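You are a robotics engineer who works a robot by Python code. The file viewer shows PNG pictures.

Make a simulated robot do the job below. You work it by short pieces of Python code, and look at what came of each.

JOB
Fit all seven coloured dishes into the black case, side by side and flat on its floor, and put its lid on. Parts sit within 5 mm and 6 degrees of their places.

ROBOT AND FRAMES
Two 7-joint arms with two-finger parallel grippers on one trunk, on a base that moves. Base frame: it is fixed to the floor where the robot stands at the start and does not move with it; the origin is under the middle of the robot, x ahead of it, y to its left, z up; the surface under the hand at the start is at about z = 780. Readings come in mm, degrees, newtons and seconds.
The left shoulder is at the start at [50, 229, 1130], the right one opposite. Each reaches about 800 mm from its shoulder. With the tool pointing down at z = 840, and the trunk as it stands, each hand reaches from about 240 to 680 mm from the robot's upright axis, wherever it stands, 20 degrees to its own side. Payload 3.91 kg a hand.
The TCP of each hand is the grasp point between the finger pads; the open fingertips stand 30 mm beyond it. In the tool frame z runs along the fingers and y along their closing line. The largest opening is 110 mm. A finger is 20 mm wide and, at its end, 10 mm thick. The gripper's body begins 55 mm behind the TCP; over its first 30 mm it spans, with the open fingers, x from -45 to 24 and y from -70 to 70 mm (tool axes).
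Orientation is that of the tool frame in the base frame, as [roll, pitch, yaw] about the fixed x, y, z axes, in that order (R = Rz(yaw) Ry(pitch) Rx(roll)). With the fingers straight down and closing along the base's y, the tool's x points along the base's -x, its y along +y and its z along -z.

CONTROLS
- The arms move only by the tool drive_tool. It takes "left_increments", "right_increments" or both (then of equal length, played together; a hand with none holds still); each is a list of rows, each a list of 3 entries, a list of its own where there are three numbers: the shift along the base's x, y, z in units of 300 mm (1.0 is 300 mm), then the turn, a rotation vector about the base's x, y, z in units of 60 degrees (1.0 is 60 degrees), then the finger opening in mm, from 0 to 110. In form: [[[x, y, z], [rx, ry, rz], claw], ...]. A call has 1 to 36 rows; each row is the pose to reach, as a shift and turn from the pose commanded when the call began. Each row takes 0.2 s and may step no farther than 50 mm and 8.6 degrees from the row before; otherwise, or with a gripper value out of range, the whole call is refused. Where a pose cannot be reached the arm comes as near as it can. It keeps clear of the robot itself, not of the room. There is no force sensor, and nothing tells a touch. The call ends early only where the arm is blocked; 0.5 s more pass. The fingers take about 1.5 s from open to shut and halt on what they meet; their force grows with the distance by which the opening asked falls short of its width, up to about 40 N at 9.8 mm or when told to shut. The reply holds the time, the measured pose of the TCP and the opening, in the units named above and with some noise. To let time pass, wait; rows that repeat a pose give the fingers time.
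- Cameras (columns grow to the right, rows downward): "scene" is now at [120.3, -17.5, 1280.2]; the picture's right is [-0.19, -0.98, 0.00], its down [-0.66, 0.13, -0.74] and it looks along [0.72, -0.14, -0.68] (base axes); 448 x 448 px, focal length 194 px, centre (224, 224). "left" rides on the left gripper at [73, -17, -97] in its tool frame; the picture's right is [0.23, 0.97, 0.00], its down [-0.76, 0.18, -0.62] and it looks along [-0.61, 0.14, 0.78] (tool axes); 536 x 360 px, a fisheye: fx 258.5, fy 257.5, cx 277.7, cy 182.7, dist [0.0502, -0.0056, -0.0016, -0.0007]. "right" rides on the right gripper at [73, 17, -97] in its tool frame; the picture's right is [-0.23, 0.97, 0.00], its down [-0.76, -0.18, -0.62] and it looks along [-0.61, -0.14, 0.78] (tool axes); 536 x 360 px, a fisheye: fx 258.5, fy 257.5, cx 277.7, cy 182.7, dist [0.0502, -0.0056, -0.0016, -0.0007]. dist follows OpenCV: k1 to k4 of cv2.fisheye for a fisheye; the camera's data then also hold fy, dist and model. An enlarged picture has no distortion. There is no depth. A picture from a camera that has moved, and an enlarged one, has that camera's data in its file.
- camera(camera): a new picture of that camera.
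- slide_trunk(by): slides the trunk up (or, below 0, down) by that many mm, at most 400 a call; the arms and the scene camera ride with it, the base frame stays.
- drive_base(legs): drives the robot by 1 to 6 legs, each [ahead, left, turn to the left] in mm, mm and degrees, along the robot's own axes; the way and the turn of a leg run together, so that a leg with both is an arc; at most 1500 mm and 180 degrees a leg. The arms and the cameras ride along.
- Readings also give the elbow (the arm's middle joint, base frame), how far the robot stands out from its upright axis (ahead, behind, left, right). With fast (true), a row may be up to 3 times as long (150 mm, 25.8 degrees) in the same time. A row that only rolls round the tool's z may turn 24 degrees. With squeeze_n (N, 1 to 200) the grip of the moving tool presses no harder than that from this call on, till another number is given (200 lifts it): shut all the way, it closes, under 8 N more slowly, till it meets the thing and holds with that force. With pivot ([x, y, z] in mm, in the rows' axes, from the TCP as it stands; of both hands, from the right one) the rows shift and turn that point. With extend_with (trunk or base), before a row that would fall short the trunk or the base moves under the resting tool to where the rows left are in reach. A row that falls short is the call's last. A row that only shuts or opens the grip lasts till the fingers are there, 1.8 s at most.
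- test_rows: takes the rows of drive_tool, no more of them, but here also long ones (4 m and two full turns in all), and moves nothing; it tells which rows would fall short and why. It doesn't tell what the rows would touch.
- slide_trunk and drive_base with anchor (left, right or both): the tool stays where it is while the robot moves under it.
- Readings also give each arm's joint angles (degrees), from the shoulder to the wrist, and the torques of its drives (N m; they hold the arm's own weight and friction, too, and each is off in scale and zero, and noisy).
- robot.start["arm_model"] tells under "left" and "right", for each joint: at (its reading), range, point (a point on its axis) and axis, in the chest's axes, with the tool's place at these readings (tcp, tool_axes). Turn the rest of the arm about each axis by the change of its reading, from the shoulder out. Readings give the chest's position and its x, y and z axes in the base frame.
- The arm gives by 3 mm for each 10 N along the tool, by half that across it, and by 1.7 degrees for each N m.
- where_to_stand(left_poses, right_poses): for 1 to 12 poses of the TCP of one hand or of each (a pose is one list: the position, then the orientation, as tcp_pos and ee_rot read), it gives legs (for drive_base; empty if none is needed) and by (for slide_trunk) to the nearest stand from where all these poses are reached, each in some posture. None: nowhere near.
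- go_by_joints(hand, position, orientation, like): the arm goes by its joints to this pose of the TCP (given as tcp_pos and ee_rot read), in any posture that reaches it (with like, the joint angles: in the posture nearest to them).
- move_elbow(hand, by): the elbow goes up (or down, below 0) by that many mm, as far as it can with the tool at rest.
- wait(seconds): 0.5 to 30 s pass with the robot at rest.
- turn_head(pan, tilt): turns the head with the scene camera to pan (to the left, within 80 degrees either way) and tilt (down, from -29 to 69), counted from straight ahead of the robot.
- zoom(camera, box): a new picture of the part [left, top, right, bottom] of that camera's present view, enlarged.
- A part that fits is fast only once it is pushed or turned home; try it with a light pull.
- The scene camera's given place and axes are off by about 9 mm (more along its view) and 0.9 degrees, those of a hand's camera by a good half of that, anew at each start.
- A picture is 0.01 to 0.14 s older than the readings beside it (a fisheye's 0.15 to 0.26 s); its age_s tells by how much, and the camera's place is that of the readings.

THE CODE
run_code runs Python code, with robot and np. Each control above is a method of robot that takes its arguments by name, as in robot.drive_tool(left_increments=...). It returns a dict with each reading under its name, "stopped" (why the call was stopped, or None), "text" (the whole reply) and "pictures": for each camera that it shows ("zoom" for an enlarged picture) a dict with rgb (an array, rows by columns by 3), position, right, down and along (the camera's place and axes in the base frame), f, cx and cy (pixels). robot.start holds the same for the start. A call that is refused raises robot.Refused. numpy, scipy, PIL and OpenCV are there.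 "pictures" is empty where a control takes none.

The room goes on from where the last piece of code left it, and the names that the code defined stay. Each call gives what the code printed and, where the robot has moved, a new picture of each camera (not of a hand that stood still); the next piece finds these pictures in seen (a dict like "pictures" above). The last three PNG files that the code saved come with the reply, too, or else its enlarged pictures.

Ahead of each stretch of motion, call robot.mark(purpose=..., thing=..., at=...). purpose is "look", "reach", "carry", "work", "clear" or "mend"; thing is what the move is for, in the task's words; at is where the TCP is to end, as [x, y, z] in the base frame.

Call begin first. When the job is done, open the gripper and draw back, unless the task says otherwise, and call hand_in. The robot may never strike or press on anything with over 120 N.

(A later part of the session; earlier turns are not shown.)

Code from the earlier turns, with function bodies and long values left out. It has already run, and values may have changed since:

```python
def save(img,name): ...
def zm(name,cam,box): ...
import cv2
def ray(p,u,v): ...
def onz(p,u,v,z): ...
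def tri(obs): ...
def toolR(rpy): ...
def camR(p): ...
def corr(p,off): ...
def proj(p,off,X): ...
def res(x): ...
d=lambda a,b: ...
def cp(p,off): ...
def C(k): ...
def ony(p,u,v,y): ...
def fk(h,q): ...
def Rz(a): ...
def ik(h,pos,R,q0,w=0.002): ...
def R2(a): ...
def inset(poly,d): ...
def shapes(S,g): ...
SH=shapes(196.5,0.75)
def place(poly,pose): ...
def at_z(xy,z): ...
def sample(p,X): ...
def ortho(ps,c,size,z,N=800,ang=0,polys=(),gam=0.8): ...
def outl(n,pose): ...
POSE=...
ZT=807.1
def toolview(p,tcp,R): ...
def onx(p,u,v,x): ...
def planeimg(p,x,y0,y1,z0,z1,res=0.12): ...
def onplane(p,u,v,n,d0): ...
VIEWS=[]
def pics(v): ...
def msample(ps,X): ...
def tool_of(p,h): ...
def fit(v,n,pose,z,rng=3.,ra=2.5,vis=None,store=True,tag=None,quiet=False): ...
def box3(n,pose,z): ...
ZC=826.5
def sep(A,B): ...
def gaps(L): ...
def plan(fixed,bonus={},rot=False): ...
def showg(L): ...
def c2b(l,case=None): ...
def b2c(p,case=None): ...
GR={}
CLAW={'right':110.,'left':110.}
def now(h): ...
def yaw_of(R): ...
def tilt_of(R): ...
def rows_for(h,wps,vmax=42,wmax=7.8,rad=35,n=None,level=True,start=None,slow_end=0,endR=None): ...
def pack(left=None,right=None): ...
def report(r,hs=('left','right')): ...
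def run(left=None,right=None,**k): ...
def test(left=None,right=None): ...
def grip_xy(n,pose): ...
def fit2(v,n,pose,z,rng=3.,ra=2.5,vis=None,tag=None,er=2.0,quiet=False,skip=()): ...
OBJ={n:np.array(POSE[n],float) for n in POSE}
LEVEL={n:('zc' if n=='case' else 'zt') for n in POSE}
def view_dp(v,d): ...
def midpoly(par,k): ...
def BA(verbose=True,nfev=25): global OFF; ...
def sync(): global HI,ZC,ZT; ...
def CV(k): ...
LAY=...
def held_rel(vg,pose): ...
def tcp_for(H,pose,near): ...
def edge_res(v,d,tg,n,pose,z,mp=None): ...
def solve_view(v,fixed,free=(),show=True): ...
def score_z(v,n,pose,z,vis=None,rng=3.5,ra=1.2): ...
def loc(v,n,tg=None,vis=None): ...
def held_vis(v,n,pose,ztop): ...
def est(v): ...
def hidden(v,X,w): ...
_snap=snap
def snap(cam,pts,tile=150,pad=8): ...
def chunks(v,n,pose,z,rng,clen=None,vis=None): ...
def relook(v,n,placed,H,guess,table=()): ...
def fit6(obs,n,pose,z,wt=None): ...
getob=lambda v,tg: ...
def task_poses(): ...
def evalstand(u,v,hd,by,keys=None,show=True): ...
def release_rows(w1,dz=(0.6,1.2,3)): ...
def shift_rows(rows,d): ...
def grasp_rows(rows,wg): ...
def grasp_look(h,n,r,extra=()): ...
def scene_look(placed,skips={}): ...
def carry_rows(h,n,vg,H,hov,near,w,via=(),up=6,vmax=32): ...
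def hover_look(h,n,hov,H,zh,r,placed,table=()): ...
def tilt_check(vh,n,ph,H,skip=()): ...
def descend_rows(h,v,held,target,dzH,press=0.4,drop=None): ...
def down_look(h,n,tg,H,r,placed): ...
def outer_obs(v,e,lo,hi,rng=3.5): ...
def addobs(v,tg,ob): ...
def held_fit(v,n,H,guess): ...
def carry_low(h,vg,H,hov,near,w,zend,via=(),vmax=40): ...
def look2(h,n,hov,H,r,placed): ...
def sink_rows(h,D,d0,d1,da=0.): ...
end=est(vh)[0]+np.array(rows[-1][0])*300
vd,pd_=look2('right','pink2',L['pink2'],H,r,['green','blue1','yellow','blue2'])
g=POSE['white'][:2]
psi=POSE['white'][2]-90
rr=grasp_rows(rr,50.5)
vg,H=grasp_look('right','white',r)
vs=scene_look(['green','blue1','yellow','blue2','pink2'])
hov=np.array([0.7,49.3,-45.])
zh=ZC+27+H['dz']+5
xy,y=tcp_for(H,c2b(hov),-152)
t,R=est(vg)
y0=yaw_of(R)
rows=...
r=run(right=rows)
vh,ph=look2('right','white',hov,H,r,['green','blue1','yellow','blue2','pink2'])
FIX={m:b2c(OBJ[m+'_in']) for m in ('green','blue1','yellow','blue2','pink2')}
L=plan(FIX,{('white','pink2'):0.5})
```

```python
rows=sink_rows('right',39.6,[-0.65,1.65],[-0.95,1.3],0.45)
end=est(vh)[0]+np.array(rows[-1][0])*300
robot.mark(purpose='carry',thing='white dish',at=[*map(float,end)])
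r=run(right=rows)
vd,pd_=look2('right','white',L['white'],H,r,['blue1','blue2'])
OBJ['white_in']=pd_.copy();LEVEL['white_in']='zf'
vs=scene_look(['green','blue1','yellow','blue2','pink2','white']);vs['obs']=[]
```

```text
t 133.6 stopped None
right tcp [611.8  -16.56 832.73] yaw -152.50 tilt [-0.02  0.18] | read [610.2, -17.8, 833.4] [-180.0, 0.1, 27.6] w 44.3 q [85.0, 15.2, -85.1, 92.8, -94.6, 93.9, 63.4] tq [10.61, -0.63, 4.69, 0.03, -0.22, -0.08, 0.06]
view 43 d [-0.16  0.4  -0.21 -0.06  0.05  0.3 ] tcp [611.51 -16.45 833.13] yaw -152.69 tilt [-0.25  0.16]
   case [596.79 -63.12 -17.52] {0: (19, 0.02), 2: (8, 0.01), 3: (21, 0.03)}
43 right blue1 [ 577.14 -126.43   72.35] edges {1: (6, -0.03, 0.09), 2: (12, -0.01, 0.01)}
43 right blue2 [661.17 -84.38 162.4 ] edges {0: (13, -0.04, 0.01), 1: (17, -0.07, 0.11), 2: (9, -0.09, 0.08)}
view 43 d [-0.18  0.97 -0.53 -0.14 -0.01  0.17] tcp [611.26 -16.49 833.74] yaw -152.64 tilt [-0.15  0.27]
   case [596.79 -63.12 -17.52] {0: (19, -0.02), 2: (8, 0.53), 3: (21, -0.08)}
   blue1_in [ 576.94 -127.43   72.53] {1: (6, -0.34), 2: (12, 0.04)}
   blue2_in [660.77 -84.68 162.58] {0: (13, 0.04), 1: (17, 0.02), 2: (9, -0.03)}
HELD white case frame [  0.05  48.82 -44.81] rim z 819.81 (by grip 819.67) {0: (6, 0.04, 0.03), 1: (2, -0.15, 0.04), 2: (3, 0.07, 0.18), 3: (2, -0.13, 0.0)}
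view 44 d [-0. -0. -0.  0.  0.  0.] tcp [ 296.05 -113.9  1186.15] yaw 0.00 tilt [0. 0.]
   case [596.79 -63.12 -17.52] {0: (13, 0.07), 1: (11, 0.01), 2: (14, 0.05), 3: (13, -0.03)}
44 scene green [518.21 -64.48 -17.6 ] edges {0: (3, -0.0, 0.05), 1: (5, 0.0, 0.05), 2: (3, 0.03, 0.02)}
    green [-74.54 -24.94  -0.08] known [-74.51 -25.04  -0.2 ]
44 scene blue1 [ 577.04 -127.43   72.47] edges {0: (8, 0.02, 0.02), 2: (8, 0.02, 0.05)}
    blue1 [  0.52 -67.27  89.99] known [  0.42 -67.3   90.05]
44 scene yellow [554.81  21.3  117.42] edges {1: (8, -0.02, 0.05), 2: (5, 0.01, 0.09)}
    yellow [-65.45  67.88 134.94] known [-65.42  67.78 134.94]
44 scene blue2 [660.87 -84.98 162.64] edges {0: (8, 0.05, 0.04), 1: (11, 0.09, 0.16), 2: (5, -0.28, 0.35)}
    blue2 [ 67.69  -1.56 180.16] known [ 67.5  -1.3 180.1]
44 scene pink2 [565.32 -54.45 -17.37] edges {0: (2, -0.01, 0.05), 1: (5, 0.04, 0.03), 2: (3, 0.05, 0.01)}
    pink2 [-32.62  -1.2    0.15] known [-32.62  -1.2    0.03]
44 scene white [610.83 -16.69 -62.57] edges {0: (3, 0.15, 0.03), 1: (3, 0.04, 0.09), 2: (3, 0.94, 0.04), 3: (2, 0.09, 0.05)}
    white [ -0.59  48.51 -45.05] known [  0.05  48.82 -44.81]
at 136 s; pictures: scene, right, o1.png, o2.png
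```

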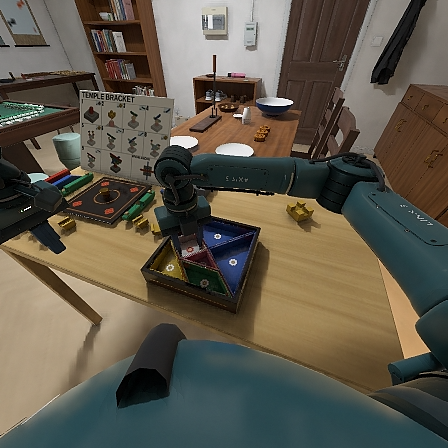

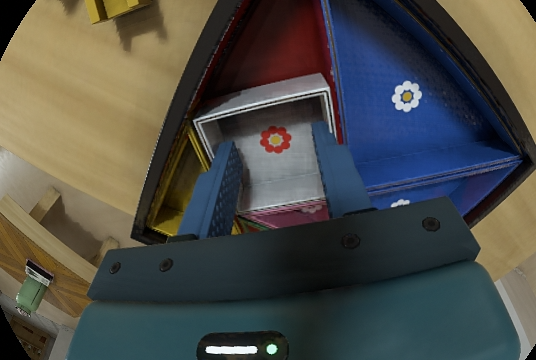

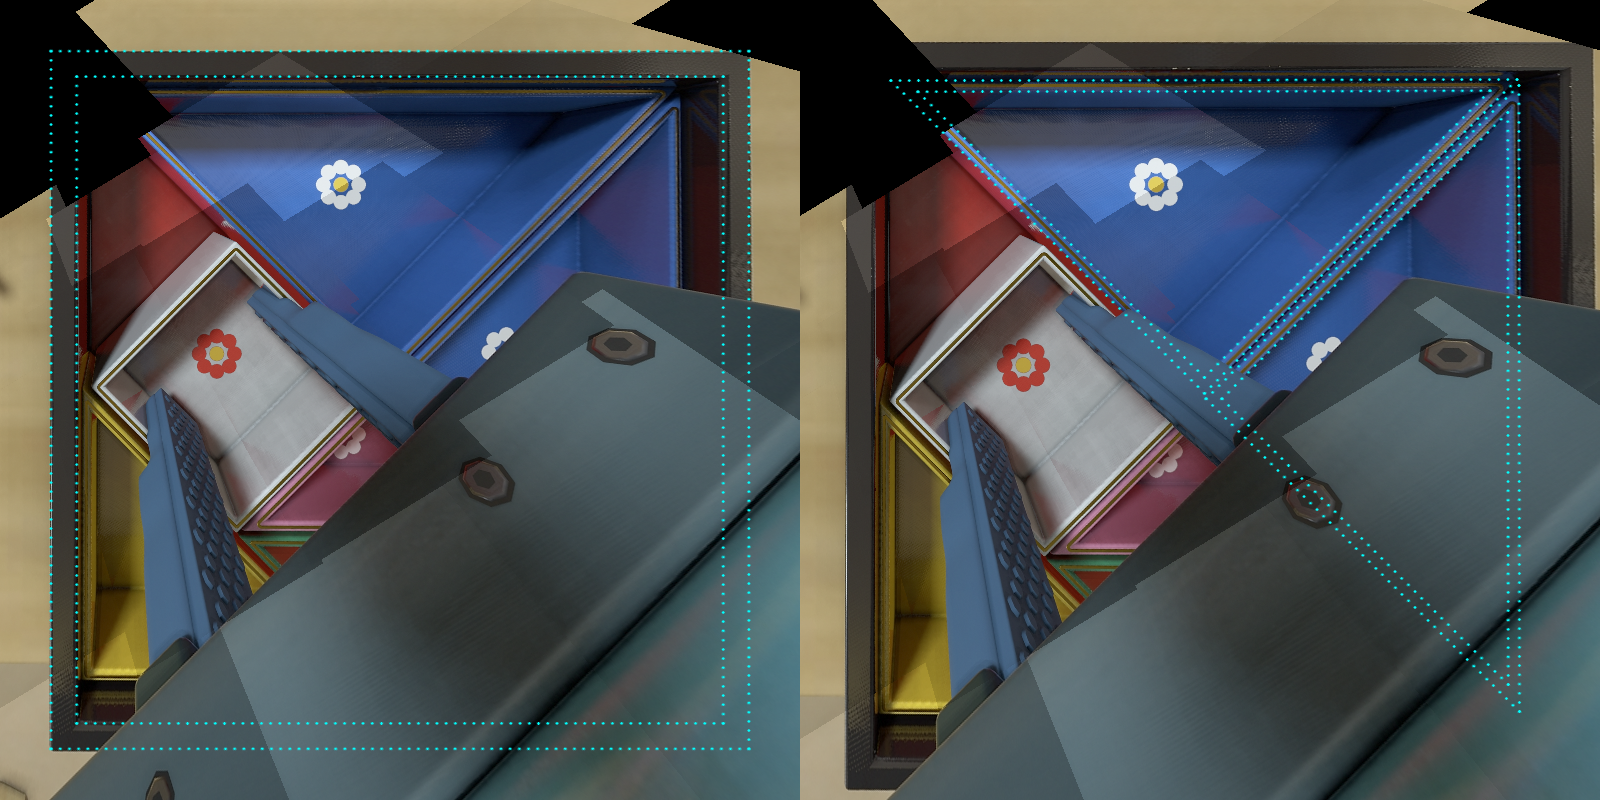

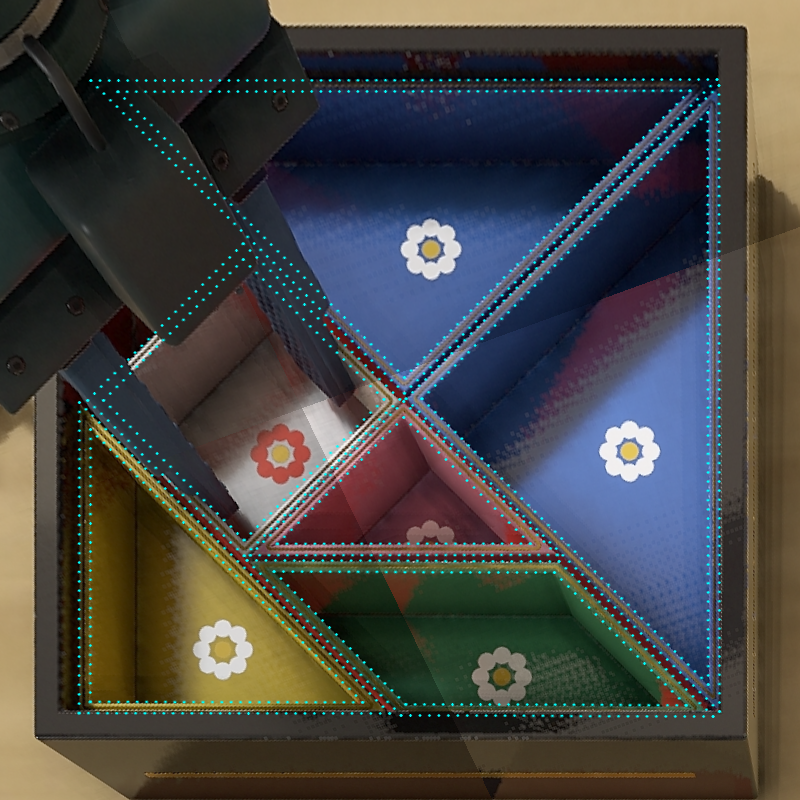

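```python
t,R=est(vd);y0=yaw_of(R);CLAW['right']=30.
rr=release_rows(30,(0.5,1.0,3))+shift_rows(rows_for('right',[[*t[:2],895,y0,30],[645,-335,950,y0,110]],level=False,start=(t+[0,0,2],R),rad=[25],vmax=38),[0,0,3])
robot.mark(purpose='clear',thing='white dish',at=[645.,-335.,950.])
r=run(right=rr)
x0,y0_,h0=r['robot x, y, heading']; dxy=R2(-h0)@(np.array([245,37.])-[x0,y0_]); dh=-5-h0
leg=R2(-dh/2)@dxy/np.sinc(dh/360);print(leg,dh)
robot.mark(purpose='reach',thing='left pink dish',at=[695.,255.,900.])
r=robot.drive_base(legs=[[float(leg[0]),float(leg[1]),float(dh)]]); print(r['robot x, y, heading']); report(r)
vs=scene_look(['green','blue1','yellow','blue2','pink2','white'])
```

```text
t 139.8 stopped None
right tcp [ 644.74 -335.59  950.24] yaw -152.40 tilt [-0.08 -0.07] | read [644.1, -334.9, 949.5] [179.9, 0.0, 27.6] w 109.9 q [94.4, 68.4, -74.5, 112.3, -80.9, 107.4, 31.6] tq [8.73, 0.06, 5.72, -0.52, -0.15, -0.01, 0.03]
[ 72.64 150.57] -18.8
[246.8, 38.5, -5.2]
t 141.9 stopped None
left tcp [693.24 254.32 899.98] yaw 44.70 tilt [-0.01  0.17] | read [694.0, 254.3, 899.4] [180.0, -0.1, -135.2] w 0.1 q [96.6, 57.9, -87.3, 109.6, -83.8, 96.6, -77.9] tq [7.87, -0.62, 7.74, 0.03, -0.01, -0.19, -0.09]
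right tcp [ 611.66 -316.19  950.61] yaw -171.29 tilt [-0.14 -0.06] | read [608.8, -317.7, 948.4] [179.7, 0.1, 8.8] w 109.9 q [94.5, 68.3, -74.6, 112.3, -80.9, 107.5, 31.7] tq [8.79, -0.4, 5.88, -0.89, -0.02, -0.1, 0.03]
view 45 d [-0.09  0.84 -1.46  0.11 -0.01 -0.  ] tcp [ 350.46    4.65 1187.82] yaw 0.00 tilt [0. 0.]
   case [596.79 -63.12 -17.52] {0: (14, 0.13), 1: (13, -0.14), 2: (14, 0.11), 3: (14, -0.19)}
45 scene green [517.61 -64.38 -17.6 ] edges {0: (3, 0.02, 0.04), 1: (5, 0.01, 0.05), 2: (3, 0.04, 0.05)}
    green [-75.14 -25.03  -0.08] known [-74.51 -25.04  -0.2 ]
45 scene blue1 [ 576.44 -127.53   72.47] edges {0: (8, 0.12, 0.02), 1: (9, 0.45, 0.1), 2: (8, 0.11, 0.09)}
    blue1 [ -0.03 -67.55  89.99] known [  0.42 -67.3   90.05]
45 scene yellow [556.51  22.6  117.36] edges {1: (8, 0.0, 0.02)}
    yellow [-64.22  69.63 134.88] known [-65.42  67.78 134.94]
45 scene blue2 [660.27 -84.78 162.58] edges {0: (8, 0.06, 0.05), 1: (12, 0.73, 0.15), 2: (8, 0.05, 0.02)}
    blue2 [ 67.05  -1.55 180.1 ] known [ 67.5  -1.3 180.1]
45 scene pink2 [564.72 -54.45 -17.37] edges {0: (3, 0.08, 0.0), 1: (5, 0.05, 0.02), 2: (3, 0.07, 0.02)}
    pink2 [-33.19  -1.38   0.15] known [-32.62  -1.2    0.03]
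45 scene white [610.63 -16.39 -62.27] edges {0: (3, -0.06, 0.02), 1: (3, 0.15, 0.05), 2: (3, 0.5, 0.03), 3: (3, 0.18, 0.03)}
    white [ -0.87  48.74 -44.75] known [  0.05  48.82 -44.81]
at 142 s; pictures: scene, right, left, o2.png
```

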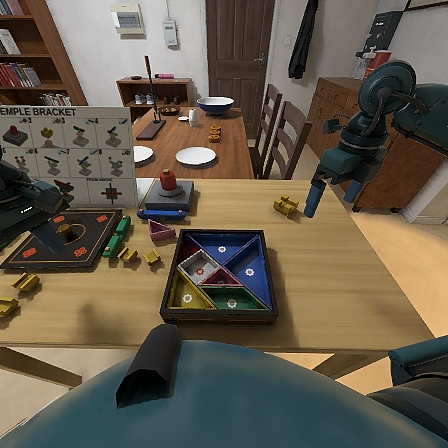

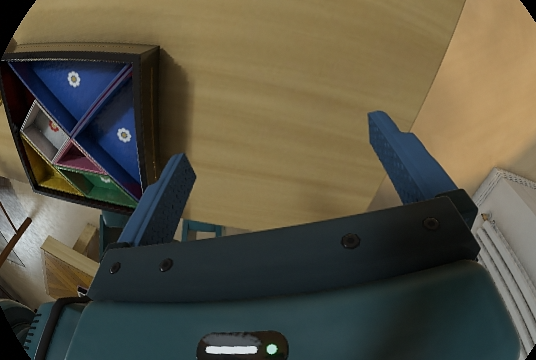

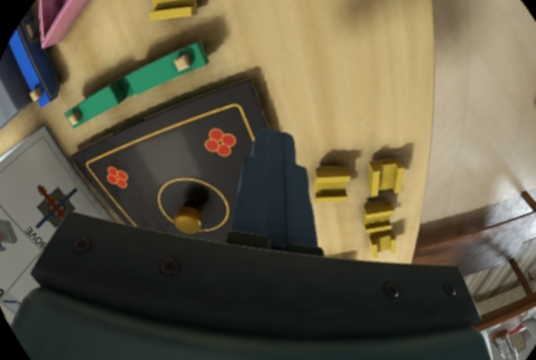

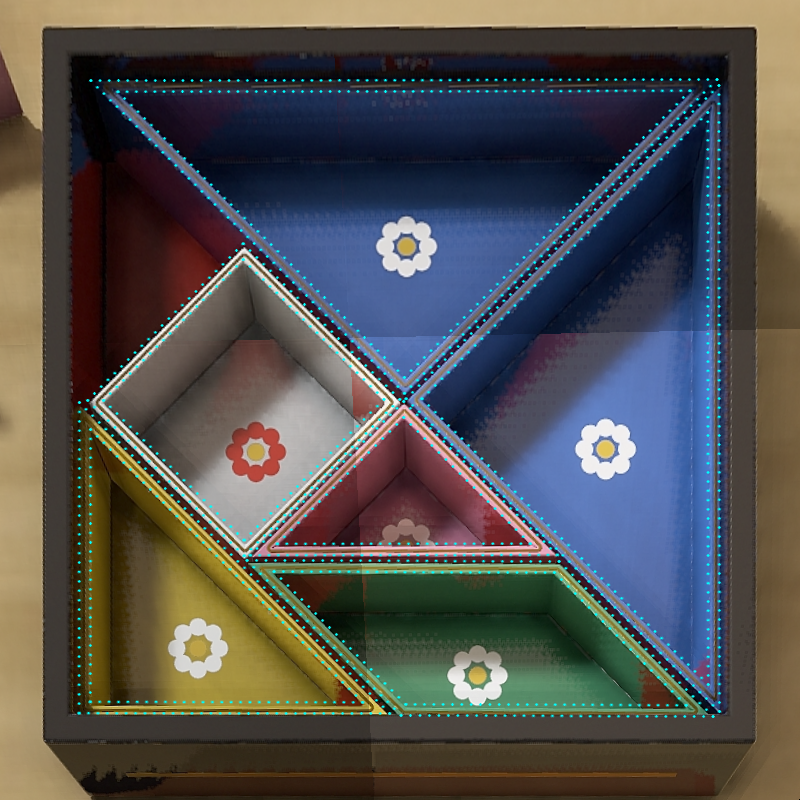

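```python
v45=vs; v45['obs']=[o for o in v45['obs'] if o[0]!='yellow_in']
LID=np.array([835.,311.,-15.])
lidbox=at_z(place(SH['C'],LID),794)
ex=_snap('scene',[box3('pink1',POSE['pink1'],ZT),lidbox],tile=75,pad=3);VIEWS.pop()
v45['tiles']=sorted(v45['tiles']+ex['tiles'],key=lambda t:t['f'])
fit2(v45,'pink1',POSE['pink1'],ZT,er=1.2)
solve_view(v45,['case','green_in','blue1_in','blue2_in','pink2_in','pink1'],['white_in']);print(b2c(OBJ['white_in']))
vl=snap('left',[box3('pink1',POSE['pink1'],ZT),lidbox],tile=100);vl['w']=0
fit2(vl,'pink1',POSE['pink1'],ZT,rng=4)
save(np.hstack([ortho(pics(v45),LID,270,794,800,LID[2],[place(SH['C'],LID)]),ortho(pics(vl),LID,270,794,800,LID[2],[place(SH['C'],LID)])]),'o1.png')
a=zm('S_knob','scene',[30,205,105,280]);b=zm('L_knob','left',[150,165,240,255]);c=zm('S_lidc','scene',[60,215,135,290])
save(np.hstack([cv2.resize(a['rgb'],(672,672),interpolation=cv2.INTER_CUBIC),cv2.resize(b['rgb'],(672,672),interpolation=cv2.INTER_CUBIC)]),'o2.png')
save(cv2.resize(c['rgb'],(896,896),interpolation=cv2.INTER_CUBIC),'o3.png')
```

```text
45 scene pink1 [777.36  69.57 137.05] edges {0: (3, -0.04, 0.04), 1: (5, -0.01, 0.03), 2: (3, 0.05, 0.01)}
view 45 d [-0.14  0.18  0.02  0.03 -0.02  0.  ] tcp [ 351.95    4.28 1187.31] yaw 0.00 tilt [0. 0.]
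   case [596.79 -63.12 -17.52] {0: (14, 0.0), 1: (13, -0.84), 2: (14, -0.26), 3: (14, -0.21)}
   green_in [518.21 -64.58 -17.72] {0: (3, -0.14), 1: (5, -0.13), 2: (3, 0.19)}
   blue1_in [ 576.94 -127.43   72.53] {0: (8, 0.08), 1: (9, 0.32), 2: (8, -0.06)}
   blue2_in [660.77 -84.68 162.58] {0: (8, 0.23), 1: (12, 0.29), 2: (8, 0.06)}
   pink2_in [565.32 -54.45 -17.49] {0: (3, -0.09), 1: (5, 0.07), 2: (3, 0.01)}
   pink1 [777.16  69.07 137.11] {0: (3, -0.07), 1: (5, -0.2), 2: (3, 0.16)}
   white_in [610.76 -16.64 -62.4 ] {0: (3, 0.12), 1: (3, 0.07), 2: (3, 0.11), 3: (3, 0.07)}
[ -0.67  48.53 -44.88]
46 left pink1 [775.86  68.07 137.05] edges {0: (6, 0.0, 0.04), 1: (9, 0.04, 0.02), 2: (6, -0.05, 0.02)}
at 142 s; pictures: o1.png, o2.png, o3.png
```

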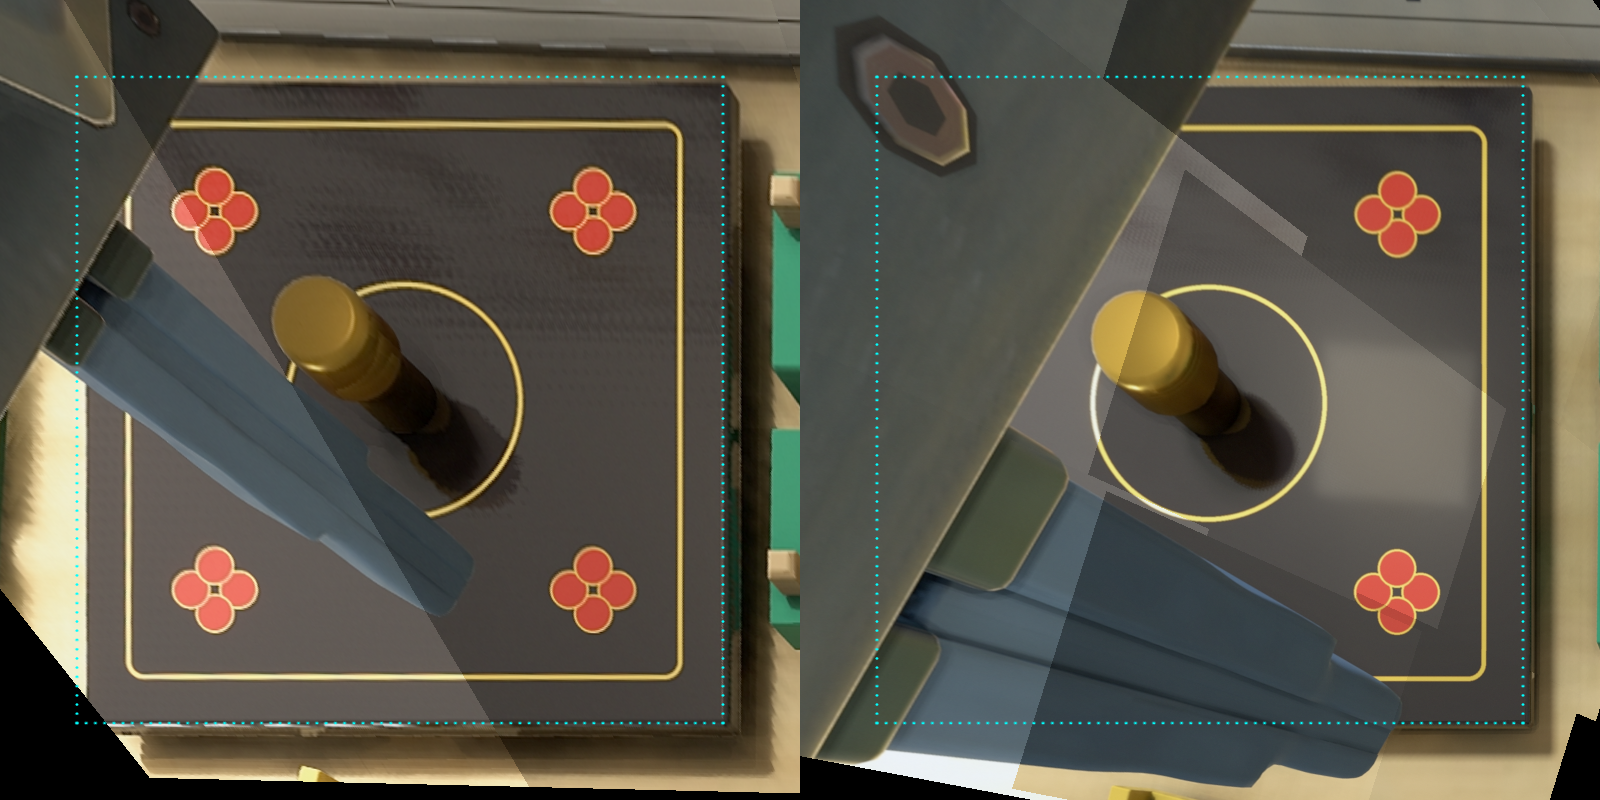

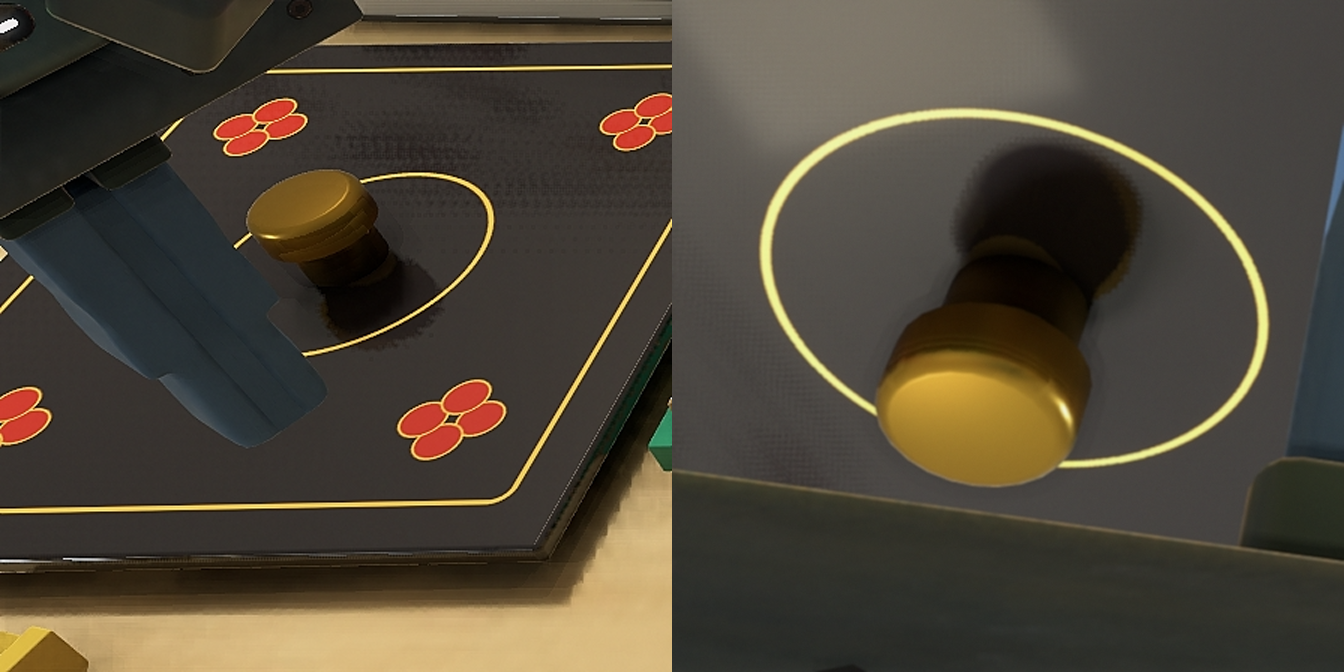

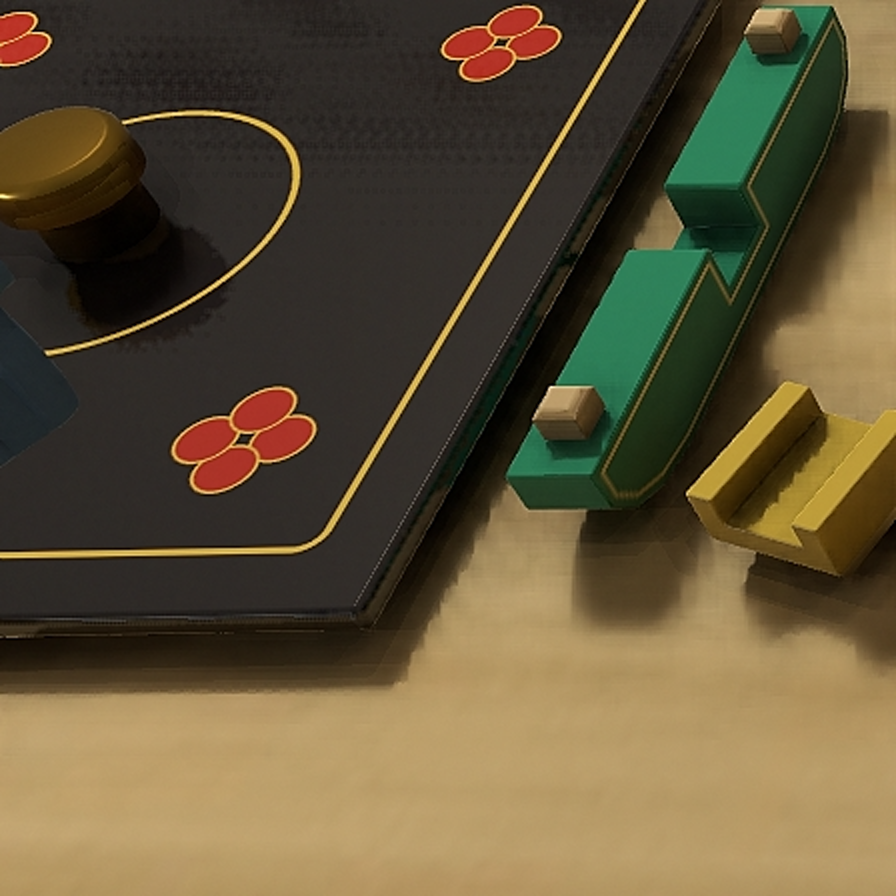

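```python
solve_view(vl,['pink1'])
t,R=est(vl); g=place(np.array([[GR['S'][0]+0.3,0]]),POSE['pink1'])[0]; psi=POSE['pink1'][2]-90; CLAW['left']=0.
rows=grasp_rows(rows_for('left',[[*g,885,psi,0],[*g,ZT+15,psi,0]],level=False,start=(t,R),rad=28,vmax=30,slow_end=3),20)
robot.mark(purpose='reach',thing='left pink dish',at=[*map(float,g),ZT+15])
r=run(left=rows)
vg,H=grasp_look('left','pink1',r)
FIX={m:b2c(OBJ[m+'_in']) for m in ('green','blue1','yellow','blue2','pink2','white')}
L=plan(FIX);showg(L);print(L['pink1'])
hov=L['pink1'].copy(); zh=ZC+27+H['dz']+5
xy,y=tcp_for(H,c2b(hov),162); t,R=est(vg); y0=yaw_of(R); CLAW['left']=20.
rows=rows_for('left',[[*t[:2],886,y0,20],[*xy,880,y,20],[*xy,zh,y,20]],level=False,start=(t,R),rad=[14,4],vmax=34,wmax=8.2,slow_end=1.5);print(len(rows),y);test(left=rows)
```

```text
view 46 d [-0.43  1.08  0.76 -0.04  0.05 -0.05] tcp [694.31 255.2  900.05] yaw 44.77 tilt [0.03 0.15]
   pink1 [777.16  69.07 137.11] {0: (6, -0.0), 1: (9, -0.0), 2: (6, -0.01)}
t 150.0 stopped None
left tcp [773.34  69.68 822.65] yaw 46.93 tilt [0.21 0.29] | read [774.8, 69.3, 823.1] [179.8, -0.1, -133.1] w 13.1 q [89.8, 20.9, -92.4, 78.0, -89.6, 87.7, -70.9] tq [10.09, -0.89, 7.2, -0.04, -0.01, -0.22, -0.18]
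view 47 d [-1.54  0.8   0.4   0.02  0.11 -0.19] tcp [775.11  69.67 822.82] yaw 47.15 tilt [0.17 0.28]
   pink1_g [777.16  69.07 137.11] {0: (4, 0.02), 1: (3, 0.01)}
view 47 d [-0.01  0.01  0.01 -0.    0.   -0.  ] tcp [773.35  69.69 822.64] yaw 46.93 tilt [0.21 0.3 ]
   pink1_g [776.17  68.31 134.45] {0: (4, -0.03), 1: (3, 0.0)}
view 47 d [ 0. -0.  0.  0. -0. -0.] tcp [773.34  69.68 822.64] yaw 46.93 tilt [0.21 0.3 ]
   pink1_g [776.23  68.29 134.33] {0: (4, 0.01), 1: (3, 0.01)}
{'xy': array([ 0.96, -3.07]), 'a': np.float64(87.40079382912646), 'dz': np.float64(14.591171561101305)} was [777.16  69.07 137.11]
{'green-near': 2.1, 'green-right': 3.2, 'green-blue1': 2.2, 'green-yellow': 2.1, 'green-pink2': 1.6, 'green-white': 0.9, 'blue1-far': 2.7, 'blue1-near': 3.6, 'blue1-right': 1.2, 'blue1-blue2': 1.6, 'blue1-pink2': 1.1, 'blue1-white': 1.9, 'yellow-near': 3.1, 'yellow-left': 0.8, 'yellow-pink2': 4.1, 'yellow-white': 2.1, 'yellow-pink1': 3.2, 'blue2-far': 0.9, 'blue2-left': 4.4, 'blue2-right': 1.9, 'blue2-pink2': 2.0, 'blue2-white': 2.7, 'blue2-pink1': 2.7, 'pink2-white': 0.5, 'white-left': 3.7, 'white-pink1': 2.6, 'pink1-far': 3.1, 'pink1-left': 2.6}
[ 49.92  82.63 270.  ]
19 165.08340288407132
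every row is in reach
at 152 s; pictures: scene, left, o1.png
```

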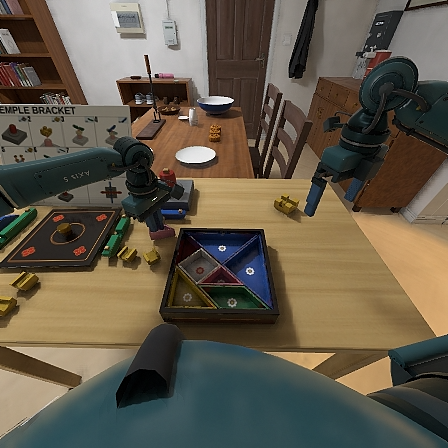

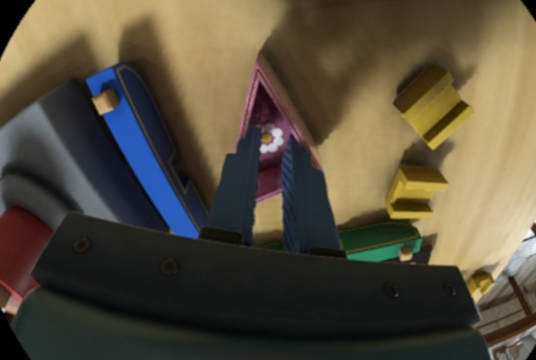

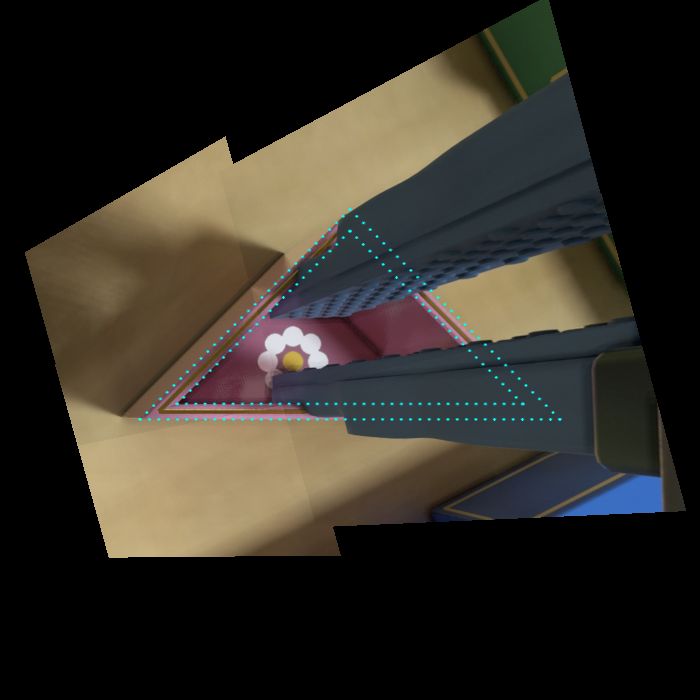

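```python
robot.mark(purpose='carry',thing='left pink dish',at=[*map(float,xy),834.])
r=run(left=rows)
vh,ph=look2('left','pink1',hov,H,r,['blue1','blue2','white','pink2'])
x=tilt_check(vh,'pink1',ph,H);print(L['pink1'])
```

```text
t 156.4 stopped None
left tcp [671.5   -1.89 873.04] yaw 165.12 tilt [ 0.12 -0.13] | read [670.8, -1.3, 871.8] [-180.0, -0.1, -14.9] w 13.2 q [96.6, 15.1, -91.4, 94.5, -83.7, 90.0, 69.5] tq [9.36, 0.37, 8.21, -0.1, -0.04, -0.15, -0.17]
view 48 d [-0.05  0.43  0.16 -0.12  0.02 -0.06] tcp [671.35  -1.49 872.8 ] yaw 165.16 tilt [0.15 0.01]
   case [596.79 -63.12 -17.52] {2: (17, -0.05), 3: (25, 0.01)}
48 left blue1 [ 577.14 -128.53   72.53] edges {0: (9, 0.02, 0.03), 1: (14, 0.03, 0.21), 2: (15, 0.0, 0.08)}
48 left blue2 [660.47 -85.68 162.64] edges {0: (15, -0.23, 0.1), 1: (22, -0.02, 0.06), 2: (15, -0.08, 0.05)}
48 left white [611.06 -17.74 -62.4 ] edges {1: (3, -0.06, 0.02), 2: (1, 0.06, 0.0), 3: (5, -0.05, 0.01)}
48 left pink2 [565.52 -55.45 -17.31] edges {0: (1, -0.18, 0.0), 1: (2, -0.15, 0.0), 2: (6, -0.0, 0.02)}
view 48 d [-1.22  0.4  -0.64 -0.14 -0.05 -0.04] tcp [671.9   -0.33 873.41] yaw 165.10 tilt [0.2  0.02]
   case [596.79 -63.12 -17.52] {2: (17, -0.62), 3: (25, 0.05)}
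   blue1_in [ 576.94 -127.43   72.53] {0: (9, -0.06), 1: (14, 0.4), 2: (15, 0.03)}
   blue2_in [660.77 -84.68 162.58] {0: (15, 0.05), 1: (22, -0.01), 2: (15, 0.07)}
   white_in [610.76 -16.64 -62.4 ] {1: (3, 0.07), 2: (1, -0.09), 3: (5, 0.12)}
   pink2_in [565.32 -54.45 -17.49] {0: (1, -0.06), 1: (2, -0.11), 2: (6, 0.02)}
HELD pink1 case frame [ 51.98  85.73 270.19] rim z 858.82 (by grip 858.82) {0: (4, 0.0, 0.02), 1: (3, 0.01, 0.02)}
view 49 d [-0.09  0.45 -1.05  0.05 -0.01 -0.04] tcp [ 351.41    4.91 1183.83] yaw 0.00 tilt [0. 0.]
   case [596.79 -63.12 -17.52] {0: (14, -0.02), 1: (12, -0.25), 2: (14, 0.09), 3: (14, -0.09)}
49 scene pink1 [670.47   3.09 252.9 ] edges {0: (3, -0.05, 0.05), 1: (5, 0.04, 0.14), 2: (3, 0.07, 0.07)}
pink1 case [ 51.64  85.76 270.17] z 857.27 tilt about u,v [-0.3  -0.33] sd [0.07 0.06 0.14 0.12 0.52 0.31] corner z [857.44 857.46 856.92] cost 1.9
[ 49.92  82.63 270.  ]
at 159 s; pictures: scene, left, o1.png, o2.png
```

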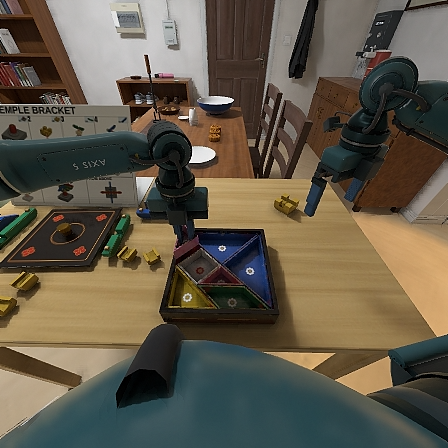

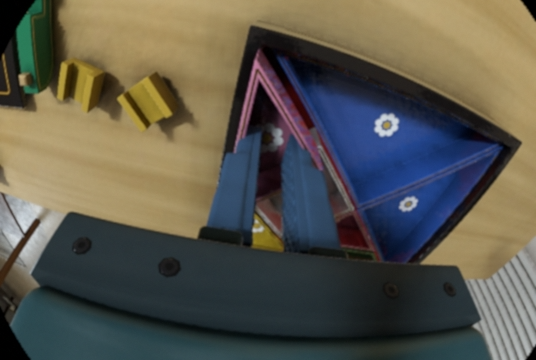

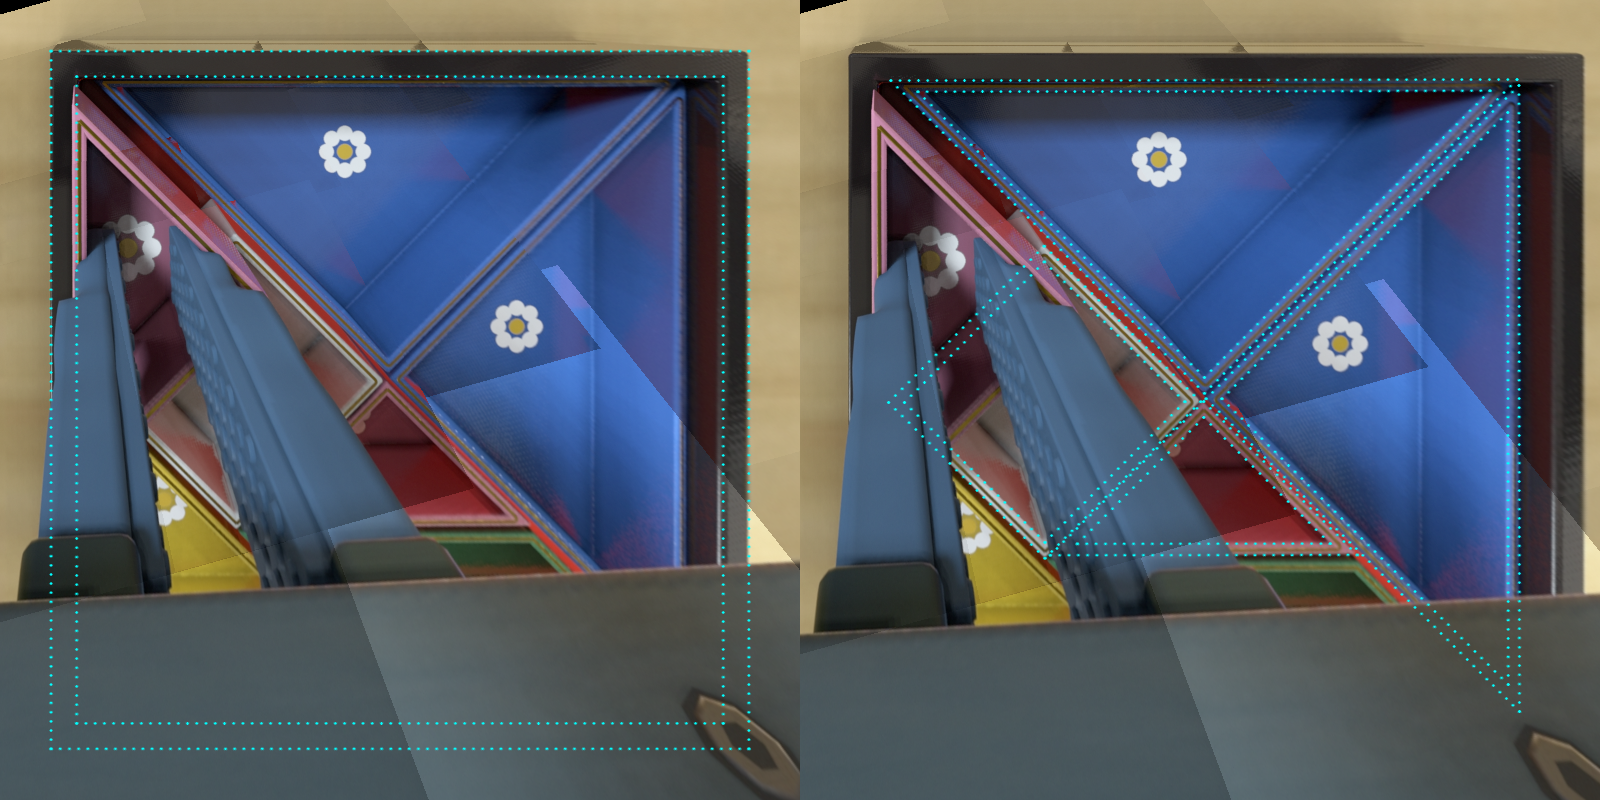

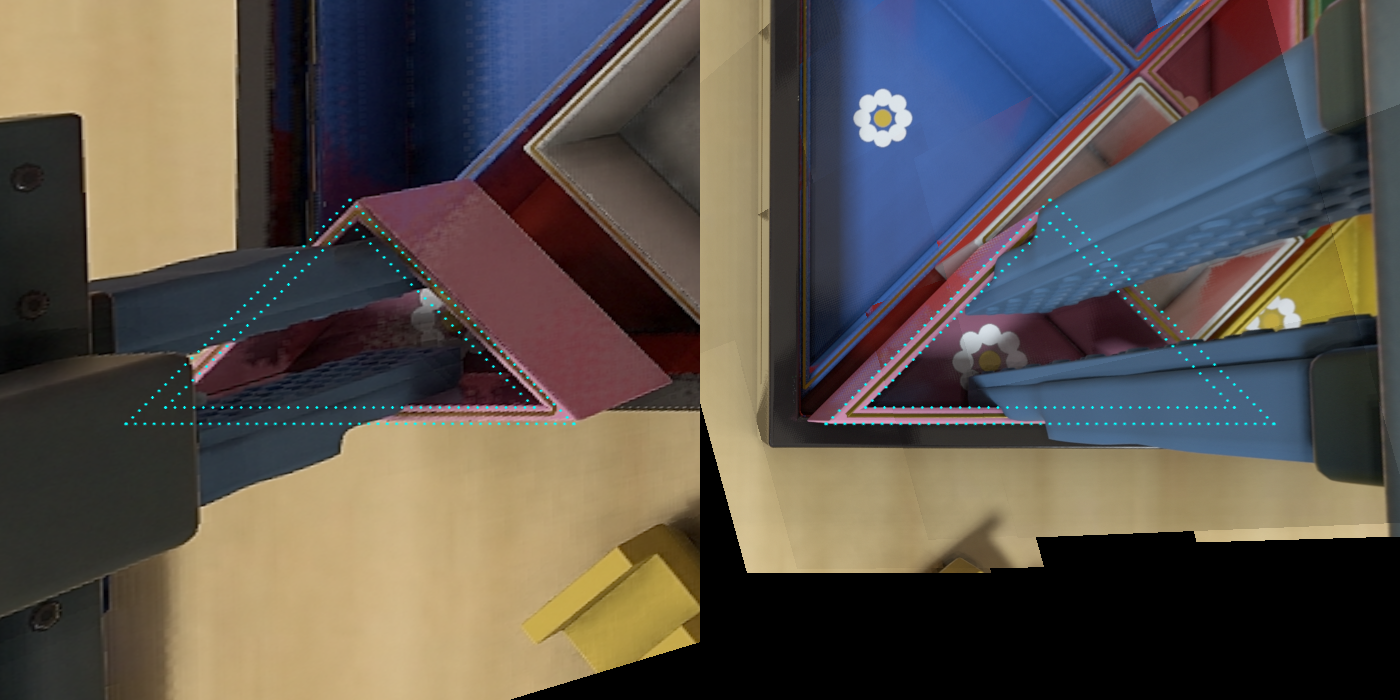

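```python
rows=sink_rows('left',39.2,[-1.9,-2.9],[-1.7,-2.5],-0.15)
end=est(vh)[0]+np.array(rows[-1][0])*300
robot.mark(purpose='carry',thing='left pink dish',at=[*map(float,end)])
r=run(left=rows)
H['dz']=15.3
vd,pd_=look2('left','pink1',hov,H,r,['blue2'])
OBJ['pink1_in']=pd_.copy();LEVEL['pink1_in']='zf'
vs=scene_look(['green','blue1','blue2','pink2','white','pink1']);vs['obs']=[]
```

```text
t 161.2 stopped None
left tcp [668.06  -4.05 835.1 ] yaw 165.18 tilt [0.13 0.07] | read [667.7, -3.7, 834.5] [-180.0, -0.1, -14.9] w 13.4 q [93.4, 14.7, -94.8, 95.0, -87.1, 85.9, 70.2] tq [9.15, 0.03, 7.89, 0.09, -0.02, -0.24, -0.2]
view 50 d [-1.54 -0.87 -0.6  -0.02 -0.03  0.03] tcp [669.15  -2.54 835.04] yaw 165.13 tilt [0.12 0.1 ]
   case [596.79 -63.12 -17.52] {0: (5, -0.02), 2: (11, -0.01), 3: (22, 0.0)}
50 left blue2 [660.57 -84.88 162.64] edges {0: (14, 0.08, 0.05), 1: (22, 0.05, 0.07), 2: (15, 0.06, 0.06)}
view 50 d [-1.6  -1.19 -0.12 -0.12  0.12  0.1 ] tcp [669.11  -2.48 834.46] yaw 165.17 tilt [-0.03  0.2 ]
   case [596.79 -63.12 -17.52] {0: (5, -0.02), 2: (11, -0.09), 3: (22, 0.04)}
   blue2_in [660.77 -84.68 162.58] {0: (14, 0.04), 1: (22, 0.0), 2: (15, -0.02)}
HELD pink1 case frame [ 49.75  82.77 270.43] rim z 819.16 (by grip 819.16) {0: (4, 0.0, 0.0), 1: (3, 0.0, 0.0)}
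view 51 d [-0.12  0.46 -0.97  0.05 -0.02 -0.06] tcp [ 351.37    4.92 1185.97] yaw 0.00 tilt [0. 0.]
   case [596.79 -63.12 -17.52] {0: (14, 0.07), 1: (10, -0.27), 2: (14, 0.09), 3: (12, -0.16)}
51 scene green [517.71 -64.48 -17.6 ] edges {0: (3, 0.06, 0.02), 1: (5, 0.04, 0.04), 2: (3, 0.0, 0.05)}
    green [-75.01 -25.09  -0.08] known [-74.51 -25.04  -0.2 ]
51 scene blue1 [ 576.54 -127.53   72.59] edges {0: (8, 0.03, 0.03), 1: (11, 0.39, 0.08), 2: (8, 0.1, 0.05)}
    blue1 [  0.07 -67.52  90.11] known [  0.42 -67.3   90.05]
51 scene blue2 [660.37 -84.78 162.64] edges {0: (8, 0.02, 0.02), 1: (12, 0.55, 0.16), 2: (8, 0.06, 0.06)}
    blue2 [ 67.15  -1.52 180.16] known [ 67.5  -1.3 180.1]
51 scene pink2 [564.82 -54.55 -17.37] edges {0: (3, 0.09, 0.02), 1: (5, 0.03, 0.02), 2: (3, 0.04, 0.01)}
    pink2 [-33.07  -1.45   0.15] known [-32.62  -1.2    0.03]
51 scene white [610.36 -16.54 -62.34] edges {0: (3, 0.1, 0.06), 1: (3, 0.04, 0.03), 2: (3, 0.12, 0.0), 3: (3, 0.16, 0.02)}
    white [ -1.09  48.51 -44.82] known [ -0.67  48.53 -44.88]
51 scene pink1 [669.05   1.04 252.62] edges {0: (2, 0.14, 0.07), 1: (5, 0.58, 0.33), 2: (3, 0.03, 0.07)}
    pink1 [ 49.59  82.94 270.13] known [ 49.75  82.77 270.43]
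at 164 s; pictures: scene, left, o1.png, o2.png
```

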